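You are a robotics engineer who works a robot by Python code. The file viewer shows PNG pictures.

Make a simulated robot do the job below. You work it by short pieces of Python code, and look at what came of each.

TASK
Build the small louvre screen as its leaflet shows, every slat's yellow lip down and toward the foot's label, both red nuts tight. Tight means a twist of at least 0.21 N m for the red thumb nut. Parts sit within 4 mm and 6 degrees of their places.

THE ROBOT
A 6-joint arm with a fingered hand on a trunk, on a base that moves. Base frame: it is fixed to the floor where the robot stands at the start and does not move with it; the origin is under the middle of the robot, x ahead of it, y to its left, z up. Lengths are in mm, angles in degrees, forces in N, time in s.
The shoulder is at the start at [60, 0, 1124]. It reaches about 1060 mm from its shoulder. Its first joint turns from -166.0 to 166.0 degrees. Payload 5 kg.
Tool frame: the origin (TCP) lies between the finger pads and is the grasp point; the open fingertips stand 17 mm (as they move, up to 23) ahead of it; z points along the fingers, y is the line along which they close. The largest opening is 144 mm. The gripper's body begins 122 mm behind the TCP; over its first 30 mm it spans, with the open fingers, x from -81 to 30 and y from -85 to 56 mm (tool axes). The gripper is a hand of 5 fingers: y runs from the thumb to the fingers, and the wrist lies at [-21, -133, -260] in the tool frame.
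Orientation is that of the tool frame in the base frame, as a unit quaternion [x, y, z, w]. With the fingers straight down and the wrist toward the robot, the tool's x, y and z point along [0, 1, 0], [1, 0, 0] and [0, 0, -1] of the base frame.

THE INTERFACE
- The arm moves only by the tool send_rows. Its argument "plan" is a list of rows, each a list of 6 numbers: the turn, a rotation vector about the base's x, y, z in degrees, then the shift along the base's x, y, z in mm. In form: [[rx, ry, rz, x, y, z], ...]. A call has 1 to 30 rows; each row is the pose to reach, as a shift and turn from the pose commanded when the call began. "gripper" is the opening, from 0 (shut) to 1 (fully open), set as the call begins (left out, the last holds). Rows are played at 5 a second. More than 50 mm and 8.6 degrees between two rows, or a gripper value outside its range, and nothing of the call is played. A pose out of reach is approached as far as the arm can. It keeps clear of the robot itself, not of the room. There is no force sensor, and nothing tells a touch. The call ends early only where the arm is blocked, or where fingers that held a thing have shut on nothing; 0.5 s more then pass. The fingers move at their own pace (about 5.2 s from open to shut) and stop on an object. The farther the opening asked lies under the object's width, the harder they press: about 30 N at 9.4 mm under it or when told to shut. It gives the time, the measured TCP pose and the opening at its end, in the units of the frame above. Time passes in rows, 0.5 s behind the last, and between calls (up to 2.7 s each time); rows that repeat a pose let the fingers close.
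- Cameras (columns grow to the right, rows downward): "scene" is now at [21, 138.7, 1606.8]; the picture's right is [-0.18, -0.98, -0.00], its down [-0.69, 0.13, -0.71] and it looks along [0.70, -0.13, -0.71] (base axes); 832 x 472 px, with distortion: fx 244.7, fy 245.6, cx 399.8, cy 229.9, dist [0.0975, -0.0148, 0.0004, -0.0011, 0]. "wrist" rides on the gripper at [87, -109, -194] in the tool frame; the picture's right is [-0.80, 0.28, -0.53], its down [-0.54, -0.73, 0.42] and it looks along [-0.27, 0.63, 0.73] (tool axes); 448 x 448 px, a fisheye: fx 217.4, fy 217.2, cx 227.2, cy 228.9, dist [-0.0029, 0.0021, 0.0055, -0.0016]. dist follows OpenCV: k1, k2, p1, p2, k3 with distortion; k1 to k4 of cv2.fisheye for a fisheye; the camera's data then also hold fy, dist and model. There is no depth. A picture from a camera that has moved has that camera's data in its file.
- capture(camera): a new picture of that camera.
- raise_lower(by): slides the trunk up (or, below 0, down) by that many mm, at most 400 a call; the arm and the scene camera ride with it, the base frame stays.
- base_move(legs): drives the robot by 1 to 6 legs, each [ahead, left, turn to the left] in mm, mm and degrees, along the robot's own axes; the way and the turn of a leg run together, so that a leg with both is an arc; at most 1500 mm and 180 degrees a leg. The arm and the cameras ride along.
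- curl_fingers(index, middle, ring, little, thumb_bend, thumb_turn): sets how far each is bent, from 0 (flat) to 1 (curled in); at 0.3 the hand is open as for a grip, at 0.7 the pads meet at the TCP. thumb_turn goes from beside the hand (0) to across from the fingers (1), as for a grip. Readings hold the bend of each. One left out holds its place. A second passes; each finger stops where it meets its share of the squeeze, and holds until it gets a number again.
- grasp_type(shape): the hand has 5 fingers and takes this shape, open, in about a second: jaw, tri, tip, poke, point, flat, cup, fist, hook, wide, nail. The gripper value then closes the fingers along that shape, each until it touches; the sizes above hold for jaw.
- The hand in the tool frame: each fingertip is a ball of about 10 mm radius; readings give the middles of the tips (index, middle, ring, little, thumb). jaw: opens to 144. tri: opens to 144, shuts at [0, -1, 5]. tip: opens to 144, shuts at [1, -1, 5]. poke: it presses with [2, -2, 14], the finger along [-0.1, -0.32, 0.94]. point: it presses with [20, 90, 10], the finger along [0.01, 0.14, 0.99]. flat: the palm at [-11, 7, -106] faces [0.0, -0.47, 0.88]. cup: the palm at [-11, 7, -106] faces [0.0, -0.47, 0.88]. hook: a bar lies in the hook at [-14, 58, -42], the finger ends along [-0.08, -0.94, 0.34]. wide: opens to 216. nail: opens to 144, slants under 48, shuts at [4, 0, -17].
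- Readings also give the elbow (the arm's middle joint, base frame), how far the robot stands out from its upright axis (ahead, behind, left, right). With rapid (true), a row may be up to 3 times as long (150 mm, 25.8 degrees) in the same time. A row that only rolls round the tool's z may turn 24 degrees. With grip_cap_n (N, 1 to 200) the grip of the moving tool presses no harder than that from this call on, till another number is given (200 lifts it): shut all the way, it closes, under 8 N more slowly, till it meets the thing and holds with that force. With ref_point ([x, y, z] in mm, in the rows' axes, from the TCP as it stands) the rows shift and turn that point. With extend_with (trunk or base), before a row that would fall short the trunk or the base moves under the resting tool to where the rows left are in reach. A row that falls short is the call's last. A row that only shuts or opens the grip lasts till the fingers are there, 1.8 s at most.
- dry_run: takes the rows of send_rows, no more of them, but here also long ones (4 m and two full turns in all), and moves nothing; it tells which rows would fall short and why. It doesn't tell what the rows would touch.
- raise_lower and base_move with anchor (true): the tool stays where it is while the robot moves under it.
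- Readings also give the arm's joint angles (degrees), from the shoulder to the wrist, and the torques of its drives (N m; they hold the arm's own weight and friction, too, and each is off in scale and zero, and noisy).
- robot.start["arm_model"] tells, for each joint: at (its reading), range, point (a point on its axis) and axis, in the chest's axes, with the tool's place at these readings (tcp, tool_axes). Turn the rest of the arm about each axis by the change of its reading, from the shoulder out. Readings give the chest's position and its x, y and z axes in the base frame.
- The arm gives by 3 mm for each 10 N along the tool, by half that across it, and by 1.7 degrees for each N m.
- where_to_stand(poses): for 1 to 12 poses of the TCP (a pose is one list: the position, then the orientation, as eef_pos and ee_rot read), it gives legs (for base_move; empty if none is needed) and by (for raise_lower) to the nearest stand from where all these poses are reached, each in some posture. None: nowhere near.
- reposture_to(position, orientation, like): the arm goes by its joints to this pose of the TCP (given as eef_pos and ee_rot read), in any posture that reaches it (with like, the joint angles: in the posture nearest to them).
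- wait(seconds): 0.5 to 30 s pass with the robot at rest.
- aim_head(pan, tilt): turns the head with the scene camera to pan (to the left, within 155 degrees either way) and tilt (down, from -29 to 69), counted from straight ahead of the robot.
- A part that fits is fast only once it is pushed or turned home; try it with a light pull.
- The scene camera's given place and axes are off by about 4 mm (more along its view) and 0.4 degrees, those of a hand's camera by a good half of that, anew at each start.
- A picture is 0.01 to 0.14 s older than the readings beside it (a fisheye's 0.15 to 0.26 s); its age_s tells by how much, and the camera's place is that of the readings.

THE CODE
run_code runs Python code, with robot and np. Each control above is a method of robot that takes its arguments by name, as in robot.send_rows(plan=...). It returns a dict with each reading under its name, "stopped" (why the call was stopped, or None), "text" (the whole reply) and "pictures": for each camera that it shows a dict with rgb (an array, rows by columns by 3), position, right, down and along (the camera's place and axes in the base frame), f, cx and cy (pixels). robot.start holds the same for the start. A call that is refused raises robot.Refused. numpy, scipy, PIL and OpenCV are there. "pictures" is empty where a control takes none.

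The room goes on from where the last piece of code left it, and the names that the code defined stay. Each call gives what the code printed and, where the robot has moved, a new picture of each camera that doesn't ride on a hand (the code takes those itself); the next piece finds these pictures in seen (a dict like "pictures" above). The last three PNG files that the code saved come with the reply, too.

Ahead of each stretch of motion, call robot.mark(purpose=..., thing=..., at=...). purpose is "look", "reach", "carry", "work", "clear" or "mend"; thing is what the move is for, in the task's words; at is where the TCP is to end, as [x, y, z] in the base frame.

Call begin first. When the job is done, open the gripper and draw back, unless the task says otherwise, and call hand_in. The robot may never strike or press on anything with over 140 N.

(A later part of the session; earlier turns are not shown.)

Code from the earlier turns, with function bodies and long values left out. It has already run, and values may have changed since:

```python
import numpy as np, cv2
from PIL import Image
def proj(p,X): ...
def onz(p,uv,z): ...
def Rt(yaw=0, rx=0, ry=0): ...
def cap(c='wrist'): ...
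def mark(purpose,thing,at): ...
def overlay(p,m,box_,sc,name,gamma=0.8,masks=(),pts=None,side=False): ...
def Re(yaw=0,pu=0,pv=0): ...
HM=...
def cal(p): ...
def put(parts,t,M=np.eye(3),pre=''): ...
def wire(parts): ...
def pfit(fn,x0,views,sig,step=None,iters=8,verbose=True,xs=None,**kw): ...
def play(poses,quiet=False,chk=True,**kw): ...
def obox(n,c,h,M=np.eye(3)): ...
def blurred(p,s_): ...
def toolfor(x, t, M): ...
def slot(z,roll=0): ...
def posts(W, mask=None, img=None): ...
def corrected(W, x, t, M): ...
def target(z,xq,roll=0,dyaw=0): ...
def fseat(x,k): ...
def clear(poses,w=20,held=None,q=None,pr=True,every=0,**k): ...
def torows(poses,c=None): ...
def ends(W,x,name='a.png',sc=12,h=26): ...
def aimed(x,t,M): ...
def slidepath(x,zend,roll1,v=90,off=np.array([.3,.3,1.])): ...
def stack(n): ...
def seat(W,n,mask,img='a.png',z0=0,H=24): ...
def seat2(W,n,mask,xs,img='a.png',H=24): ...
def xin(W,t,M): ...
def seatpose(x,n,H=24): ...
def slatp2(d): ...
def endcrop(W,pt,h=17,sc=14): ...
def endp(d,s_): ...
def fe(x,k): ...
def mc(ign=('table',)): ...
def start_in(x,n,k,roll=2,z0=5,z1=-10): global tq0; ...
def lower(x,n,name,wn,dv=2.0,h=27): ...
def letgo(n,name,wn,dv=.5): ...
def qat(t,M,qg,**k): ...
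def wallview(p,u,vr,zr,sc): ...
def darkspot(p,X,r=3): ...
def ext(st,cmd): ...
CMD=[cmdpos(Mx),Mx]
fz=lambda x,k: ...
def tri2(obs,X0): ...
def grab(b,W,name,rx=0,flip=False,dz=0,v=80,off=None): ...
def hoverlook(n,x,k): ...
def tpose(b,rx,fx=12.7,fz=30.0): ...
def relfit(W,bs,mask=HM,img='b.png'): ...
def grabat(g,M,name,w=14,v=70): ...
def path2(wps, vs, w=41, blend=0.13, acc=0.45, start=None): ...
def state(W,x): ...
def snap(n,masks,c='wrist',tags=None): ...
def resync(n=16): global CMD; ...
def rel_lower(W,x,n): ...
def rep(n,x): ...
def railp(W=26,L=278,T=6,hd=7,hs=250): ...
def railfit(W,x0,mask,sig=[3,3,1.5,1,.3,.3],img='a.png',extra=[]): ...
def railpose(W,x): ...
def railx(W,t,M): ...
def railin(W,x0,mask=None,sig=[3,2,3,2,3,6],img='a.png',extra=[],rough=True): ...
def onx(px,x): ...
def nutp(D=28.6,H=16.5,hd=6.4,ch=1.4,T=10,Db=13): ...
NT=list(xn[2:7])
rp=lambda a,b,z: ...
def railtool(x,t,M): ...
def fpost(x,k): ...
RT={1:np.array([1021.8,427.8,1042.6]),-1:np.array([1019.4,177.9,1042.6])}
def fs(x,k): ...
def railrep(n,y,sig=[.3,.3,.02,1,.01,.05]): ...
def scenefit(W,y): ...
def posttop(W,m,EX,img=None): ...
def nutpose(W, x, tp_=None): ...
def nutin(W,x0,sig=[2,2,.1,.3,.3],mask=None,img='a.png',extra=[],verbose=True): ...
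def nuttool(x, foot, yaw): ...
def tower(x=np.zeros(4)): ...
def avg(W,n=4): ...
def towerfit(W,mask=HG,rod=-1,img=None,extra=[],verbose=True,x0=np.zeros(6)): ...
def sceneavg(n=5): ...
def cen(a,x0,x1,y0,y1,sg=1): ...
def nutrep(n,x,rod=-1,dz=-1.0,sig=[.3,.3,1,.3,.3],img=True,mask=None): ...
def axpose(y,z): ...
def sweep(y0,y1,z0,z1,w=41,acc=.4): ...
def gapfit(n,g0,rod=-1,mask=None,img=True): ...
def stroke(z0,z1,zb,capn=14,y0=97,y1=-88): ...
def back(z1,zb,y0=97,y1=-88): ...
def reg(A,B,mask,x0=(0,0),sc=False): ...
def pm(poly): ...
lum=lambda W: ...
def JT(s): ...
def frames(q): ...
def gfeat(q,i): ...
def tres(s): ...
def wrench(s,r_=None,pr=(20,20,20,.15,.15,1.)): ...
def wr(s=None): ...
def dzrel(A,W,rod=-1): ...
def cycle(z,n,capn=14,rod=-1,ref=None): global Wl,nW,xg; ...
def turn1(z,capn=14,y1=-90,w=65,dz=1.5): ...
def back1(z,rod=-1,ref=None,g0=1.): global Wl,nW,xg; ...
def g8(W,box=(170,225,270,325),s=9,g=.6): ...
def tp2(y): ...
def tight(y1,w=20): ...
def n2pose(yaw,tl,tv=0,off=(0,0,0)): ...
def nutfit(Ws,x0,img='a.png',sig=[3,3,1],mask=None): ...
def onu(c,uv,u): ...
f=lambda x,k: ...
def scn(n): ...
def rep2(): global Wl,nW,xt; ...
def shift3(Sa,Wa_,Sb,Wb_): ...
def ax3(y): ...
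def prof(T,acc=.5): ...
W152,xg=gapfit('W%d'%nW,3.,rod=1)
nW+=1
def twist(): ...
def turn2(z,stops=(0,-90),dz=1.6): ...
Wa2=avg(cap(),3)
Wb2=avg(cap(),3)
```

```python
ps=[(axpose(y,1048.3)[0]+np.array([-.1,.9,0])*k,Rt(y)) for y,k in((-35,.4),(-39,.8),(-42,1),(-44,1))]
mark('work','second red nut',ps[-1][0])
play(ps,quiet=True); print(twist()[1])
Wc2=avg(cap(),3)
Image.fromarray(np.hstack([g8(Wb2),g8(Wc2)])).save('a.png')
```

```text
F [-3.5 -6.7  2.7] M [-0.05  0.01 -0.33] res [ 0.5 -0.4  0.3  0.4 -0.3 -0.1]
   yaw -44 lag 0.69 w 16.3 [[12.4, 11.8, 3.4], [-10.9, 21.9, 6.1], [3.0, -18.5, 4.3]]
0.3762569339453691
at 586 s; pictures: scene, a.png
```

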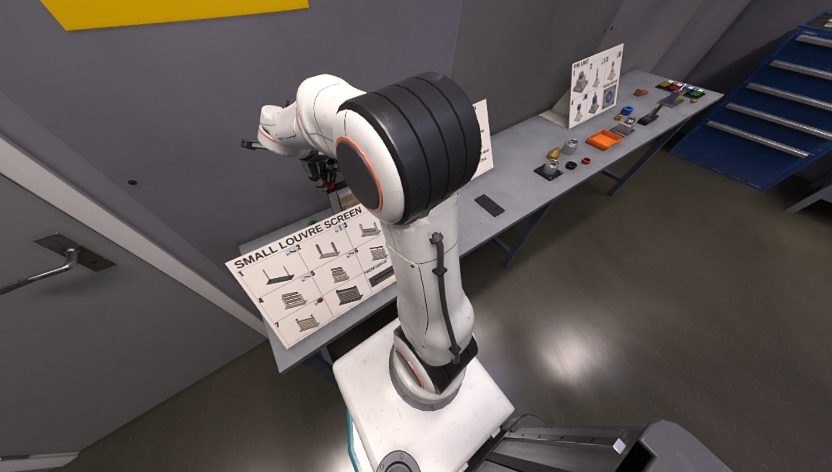

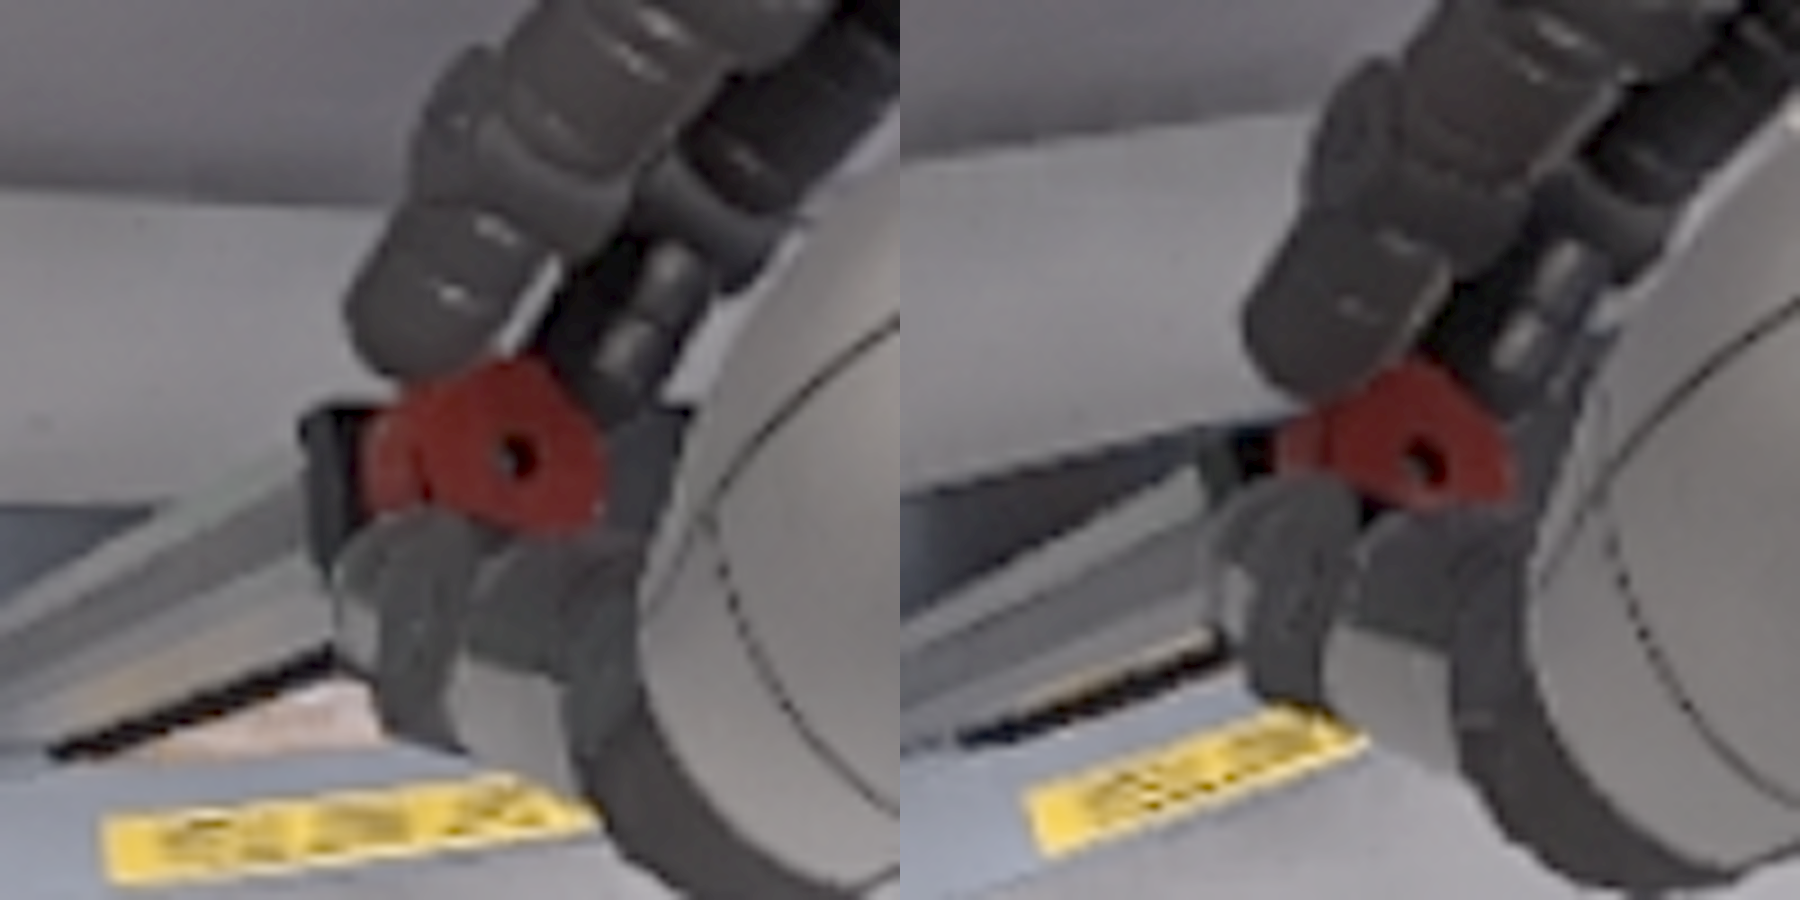

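```python
obox('nut2',[1022,428,1038],[15,15,10])
t0_,M0_=CMD[0].copy(),CMD[1].copy()
ps=[(t0_,M0_)]*4+path2([(t0_+[0,0,32],M0_),(t0_+[-10,-25,70],Rt(-36)),([915,190,1135],Rt(8))],[70,120,190],w=36,blend=.2,acc=.5); ps+=[ps[-1]]
clear(ps[7:],70); assert mc(('table','nut2','rodL','rail','postL'))>=25 and not clear.bad
mark('clear','second red nut',ps[-1][0])
play(ps,gripper=70/144); wr()
Wl=snap('W%d'%nW,HM); nW+=1; avg(Wl,8)
Image.fromarray(g8(Wl,(0,0,448,448),2,.8)).save('b.png')
P=proj(cal(Wl),np.array([[1021,v,z] for v in(140,465) for z in(815,1060)]+[[980,140,820],[980,465,820]])); lo=np.maximum(P.min(0)-8,0).astype(int); hi=np.minimum(P.max(0)+8,448).astype(int)
Image.fromarray(g8(Wl,(lo[0],lo[1],hi[0],hi[1]),6,.8)).save('a.png')
```

```text
11 rows;  clear {('hand', 'nut2'): (34, 0)} 
  qmin [ -3.76  -3.87 102.97 -50.79  39.58 -84.45] qmax [ 42.75   5.08 112.73  18.67  62.78  52.76] qend [ 42.75   3.8  102.97  18.67  62.78 -84.45] maxstep [ 7.38  2.86  3.28 15.35  7.63 24.23]
t 591.4 pos [ 915.34  192.98 1133.9 ] ang [7.78, -0.09, -0.08] cmd [ 915.  190. 1135.] [8.0, 0.0, 0.0] w 70.6 stop None
  q [42.0, 3.0, 0.0, 103.5, 18.4, 62.0, -83.2] tq [1.0, -22.24, 0.44, -18.56, 1.68, -0.37, -0.28] chest z 1123.8
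  tips [[13.1, 44.8, 4.7], [-11.2, 44.9, 4.9], [-36.6, -9.9, -79.2], [-52.2, -11.5, -87.7], [-0.1, -46.2, 3.4]] [0.51, 0.5, 0.95, 0.96, 0.5, 1.0]
   F [ 0.9  0.5 -0.7] M [-0.08  0.02  0.01] res [ 0.8  0.9 -0.5  0.3  0.4 -0.1]
{'o': 39, 'oo': 21, 'l': 9, 'f': 2, 't': 1, 'h': 3, 'c': 1, 's': 10, 'k': 2}
W160 88 dx [0.97, 1.51, 0.5, 0.18, -0.05, -0.01] med 0.035
at 591 s; pictures: scene, b.png, a.png
```

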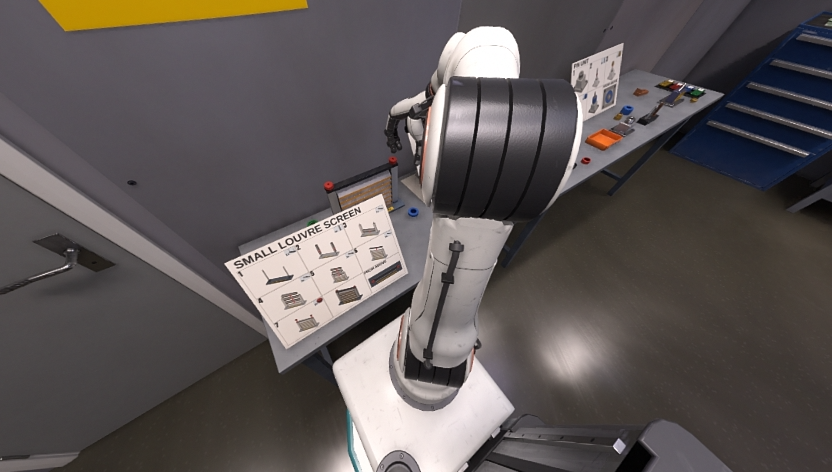

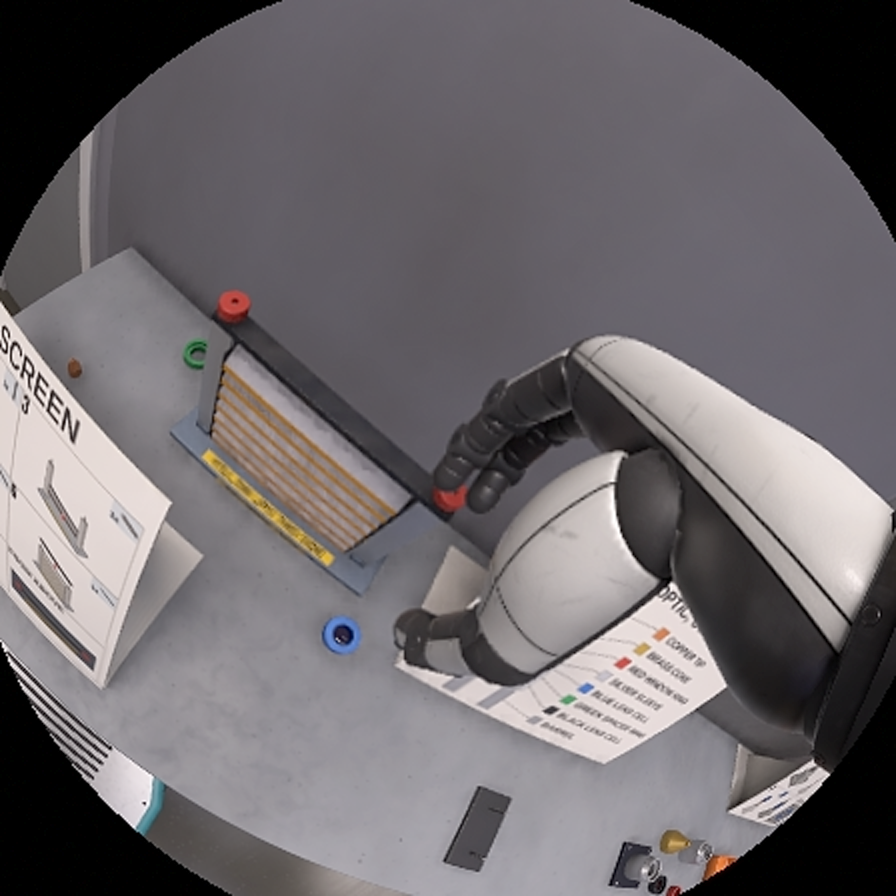

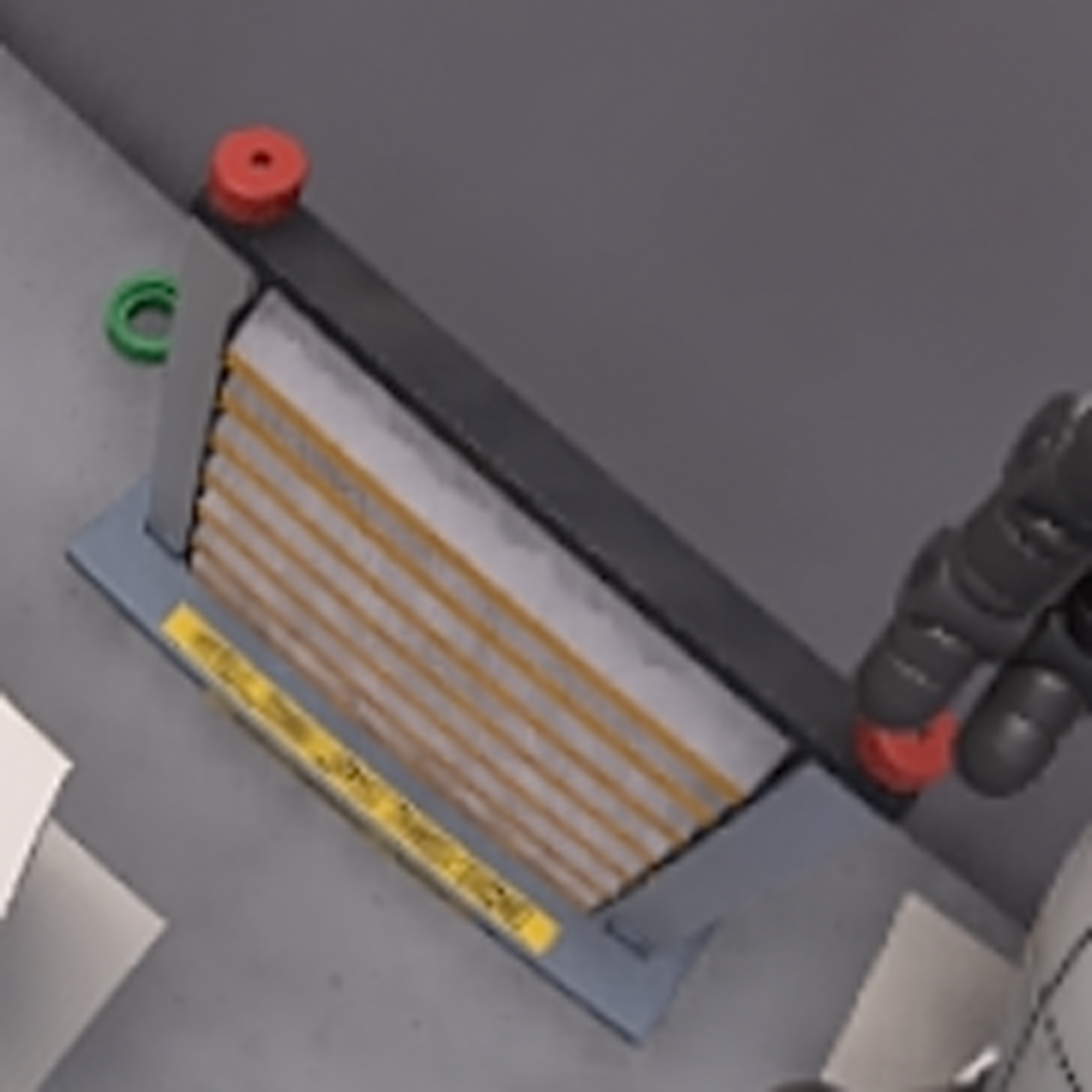

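```python
HF=[[(214,245),(218,225),(235,203),(248,187),(283,170),(300,163),(448,235),(448,400),(330,300),(262,345),(200,335),(194,308),(238,300),(243,258),(232,258),(226,247)]]
xt=towerfit(Wl,mask=HF,rod=1)
for rod in(1,-1):
    f=lambda y,k: put(tower(),xt[:3]+RT[1]-Re(*xt[3:6])@RT[1],Re(*xt[3:6]))+put(nutp(*NT),np.r_[(Re(*xt[3:6])@(RT[rod]-RT[1])+RT[1]+xt[:3])[:2]+y[1:3],1028.4+xt[2]+y[0]],Re(0),'N')
    print(rod,pfit(f,[0,0,0],[(cal(Wl),HF)],[4,.1,.3],only=['N'],iters=10,verbose=False))
S46=scn('S46'); T_=put(tower(),xt[:3]+RT[1]-Re(*xt[3:6])@RT[1],Re(*xt[3:6])); NN=sum([put(nutp(*NT),np.r_[(Re(*xt[3:6])@(RT[r_]-RT[1])+RT[1]+xt[:3])[:2],1028.4+xt[2]],Re(0),'N') for r_ in(1,-1)],[])
overlay(cal(S46),wire(T_+NN),(315,150,410,220),10,'b.png',gamma=.7,side=True)
overlay(cal(Wl),wire(T_+NN),(80,140,240,300),6,'a.png',gamma=.8,side=True)
print('blue',onz(cal(Wl),(171,317),835),'green',onz(cal(Wl),(99,176.5),835),'copper',onz(cal(Wl),(37,184),828))
```

```text
pfit [-0.76, -0.4, 0.97, 0.05, 0.24, -0.23] 
  sd [0.02, 0.04, 0.03, 0.01, 0.01, 0.01] cost [0.536] it 9
1 [-0.05 -0.04 -0.15]
-1 [-1.87  0.01 -0.05]
S46 40 dx [0.21, -0.26, 0.04, -0.03, -0.0, -0.0] med 0.027
blue [918.93 144.79 835.  ] green [1083.32  514.27  835.  ] copper [942.97 619.24 828.  ]
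at 591 s; pictures: b.png, a.png
```

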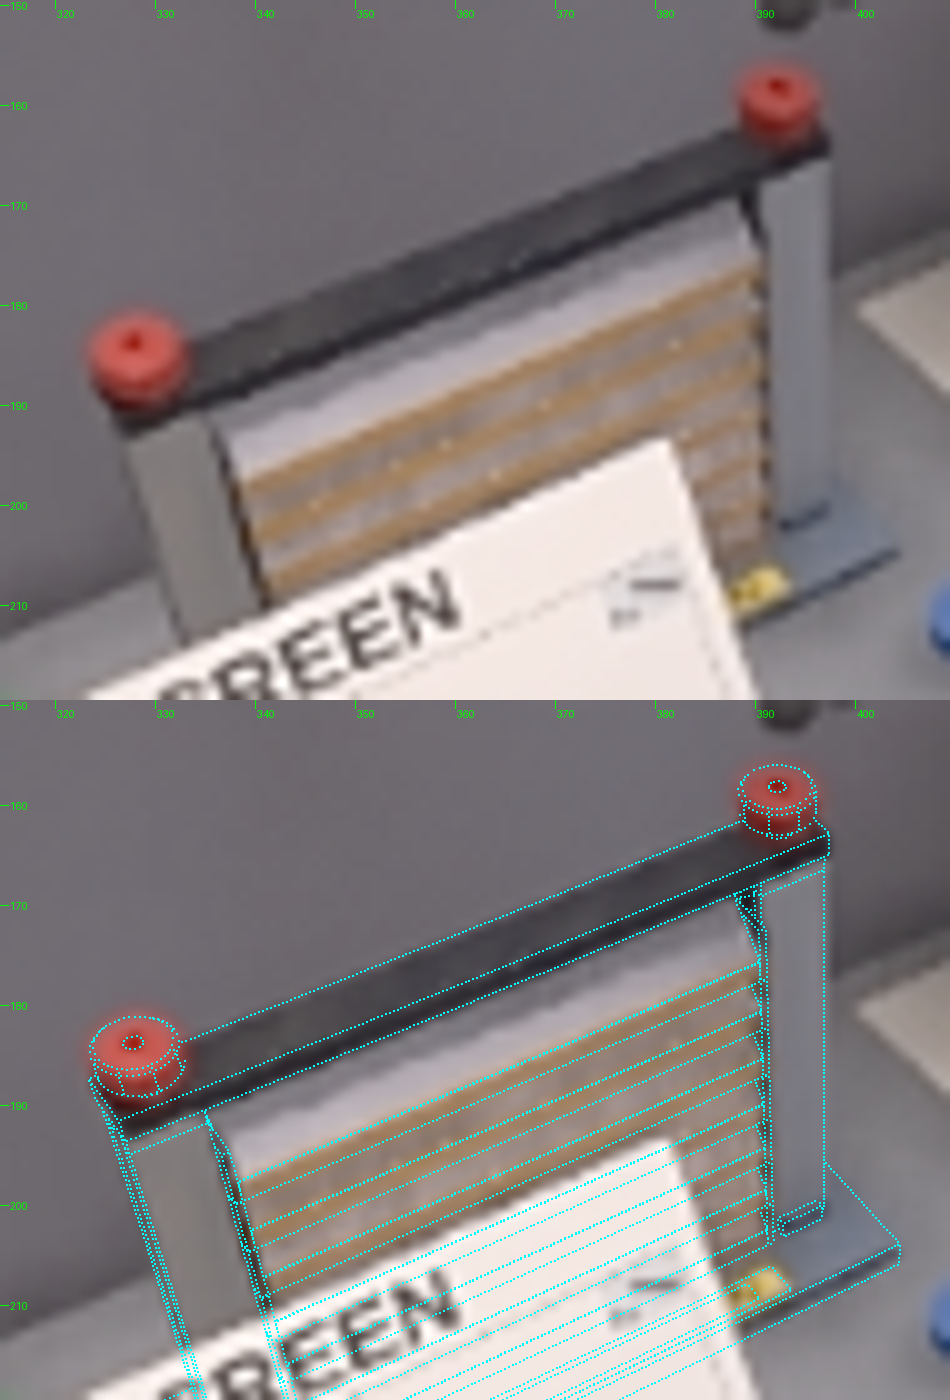

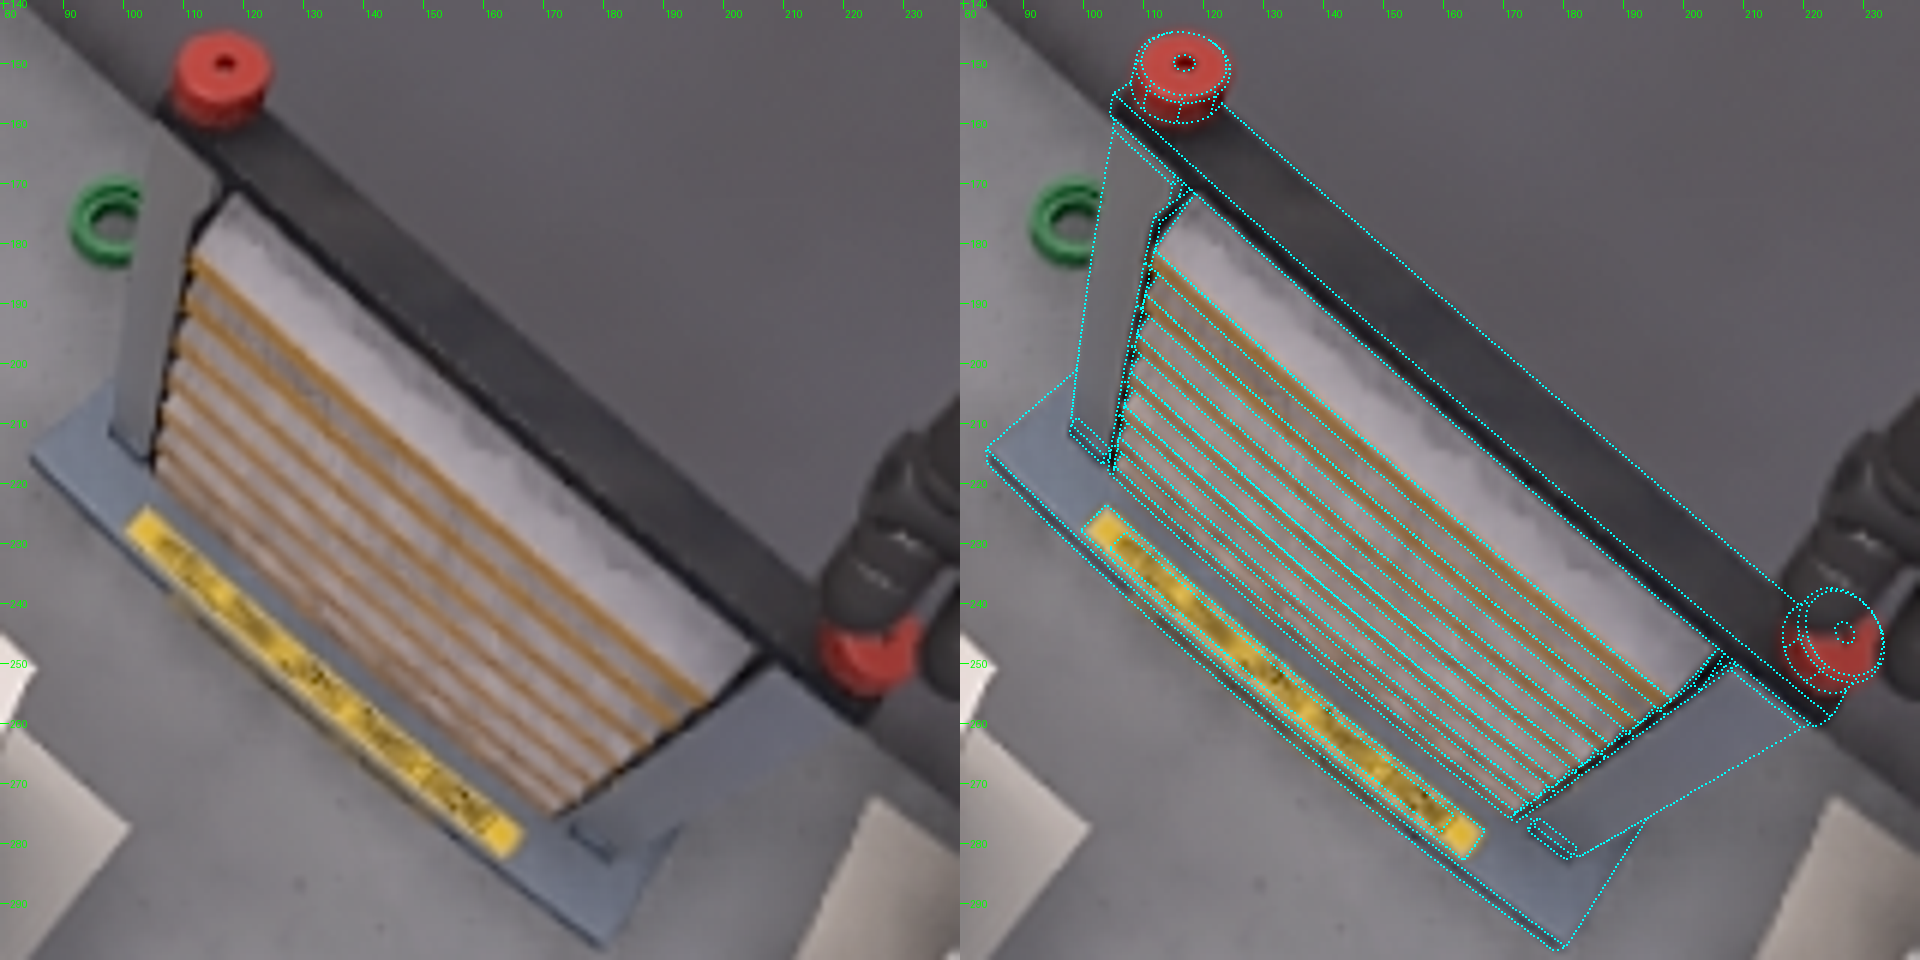

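Request:
hand_in()

```text
Handed in.
```

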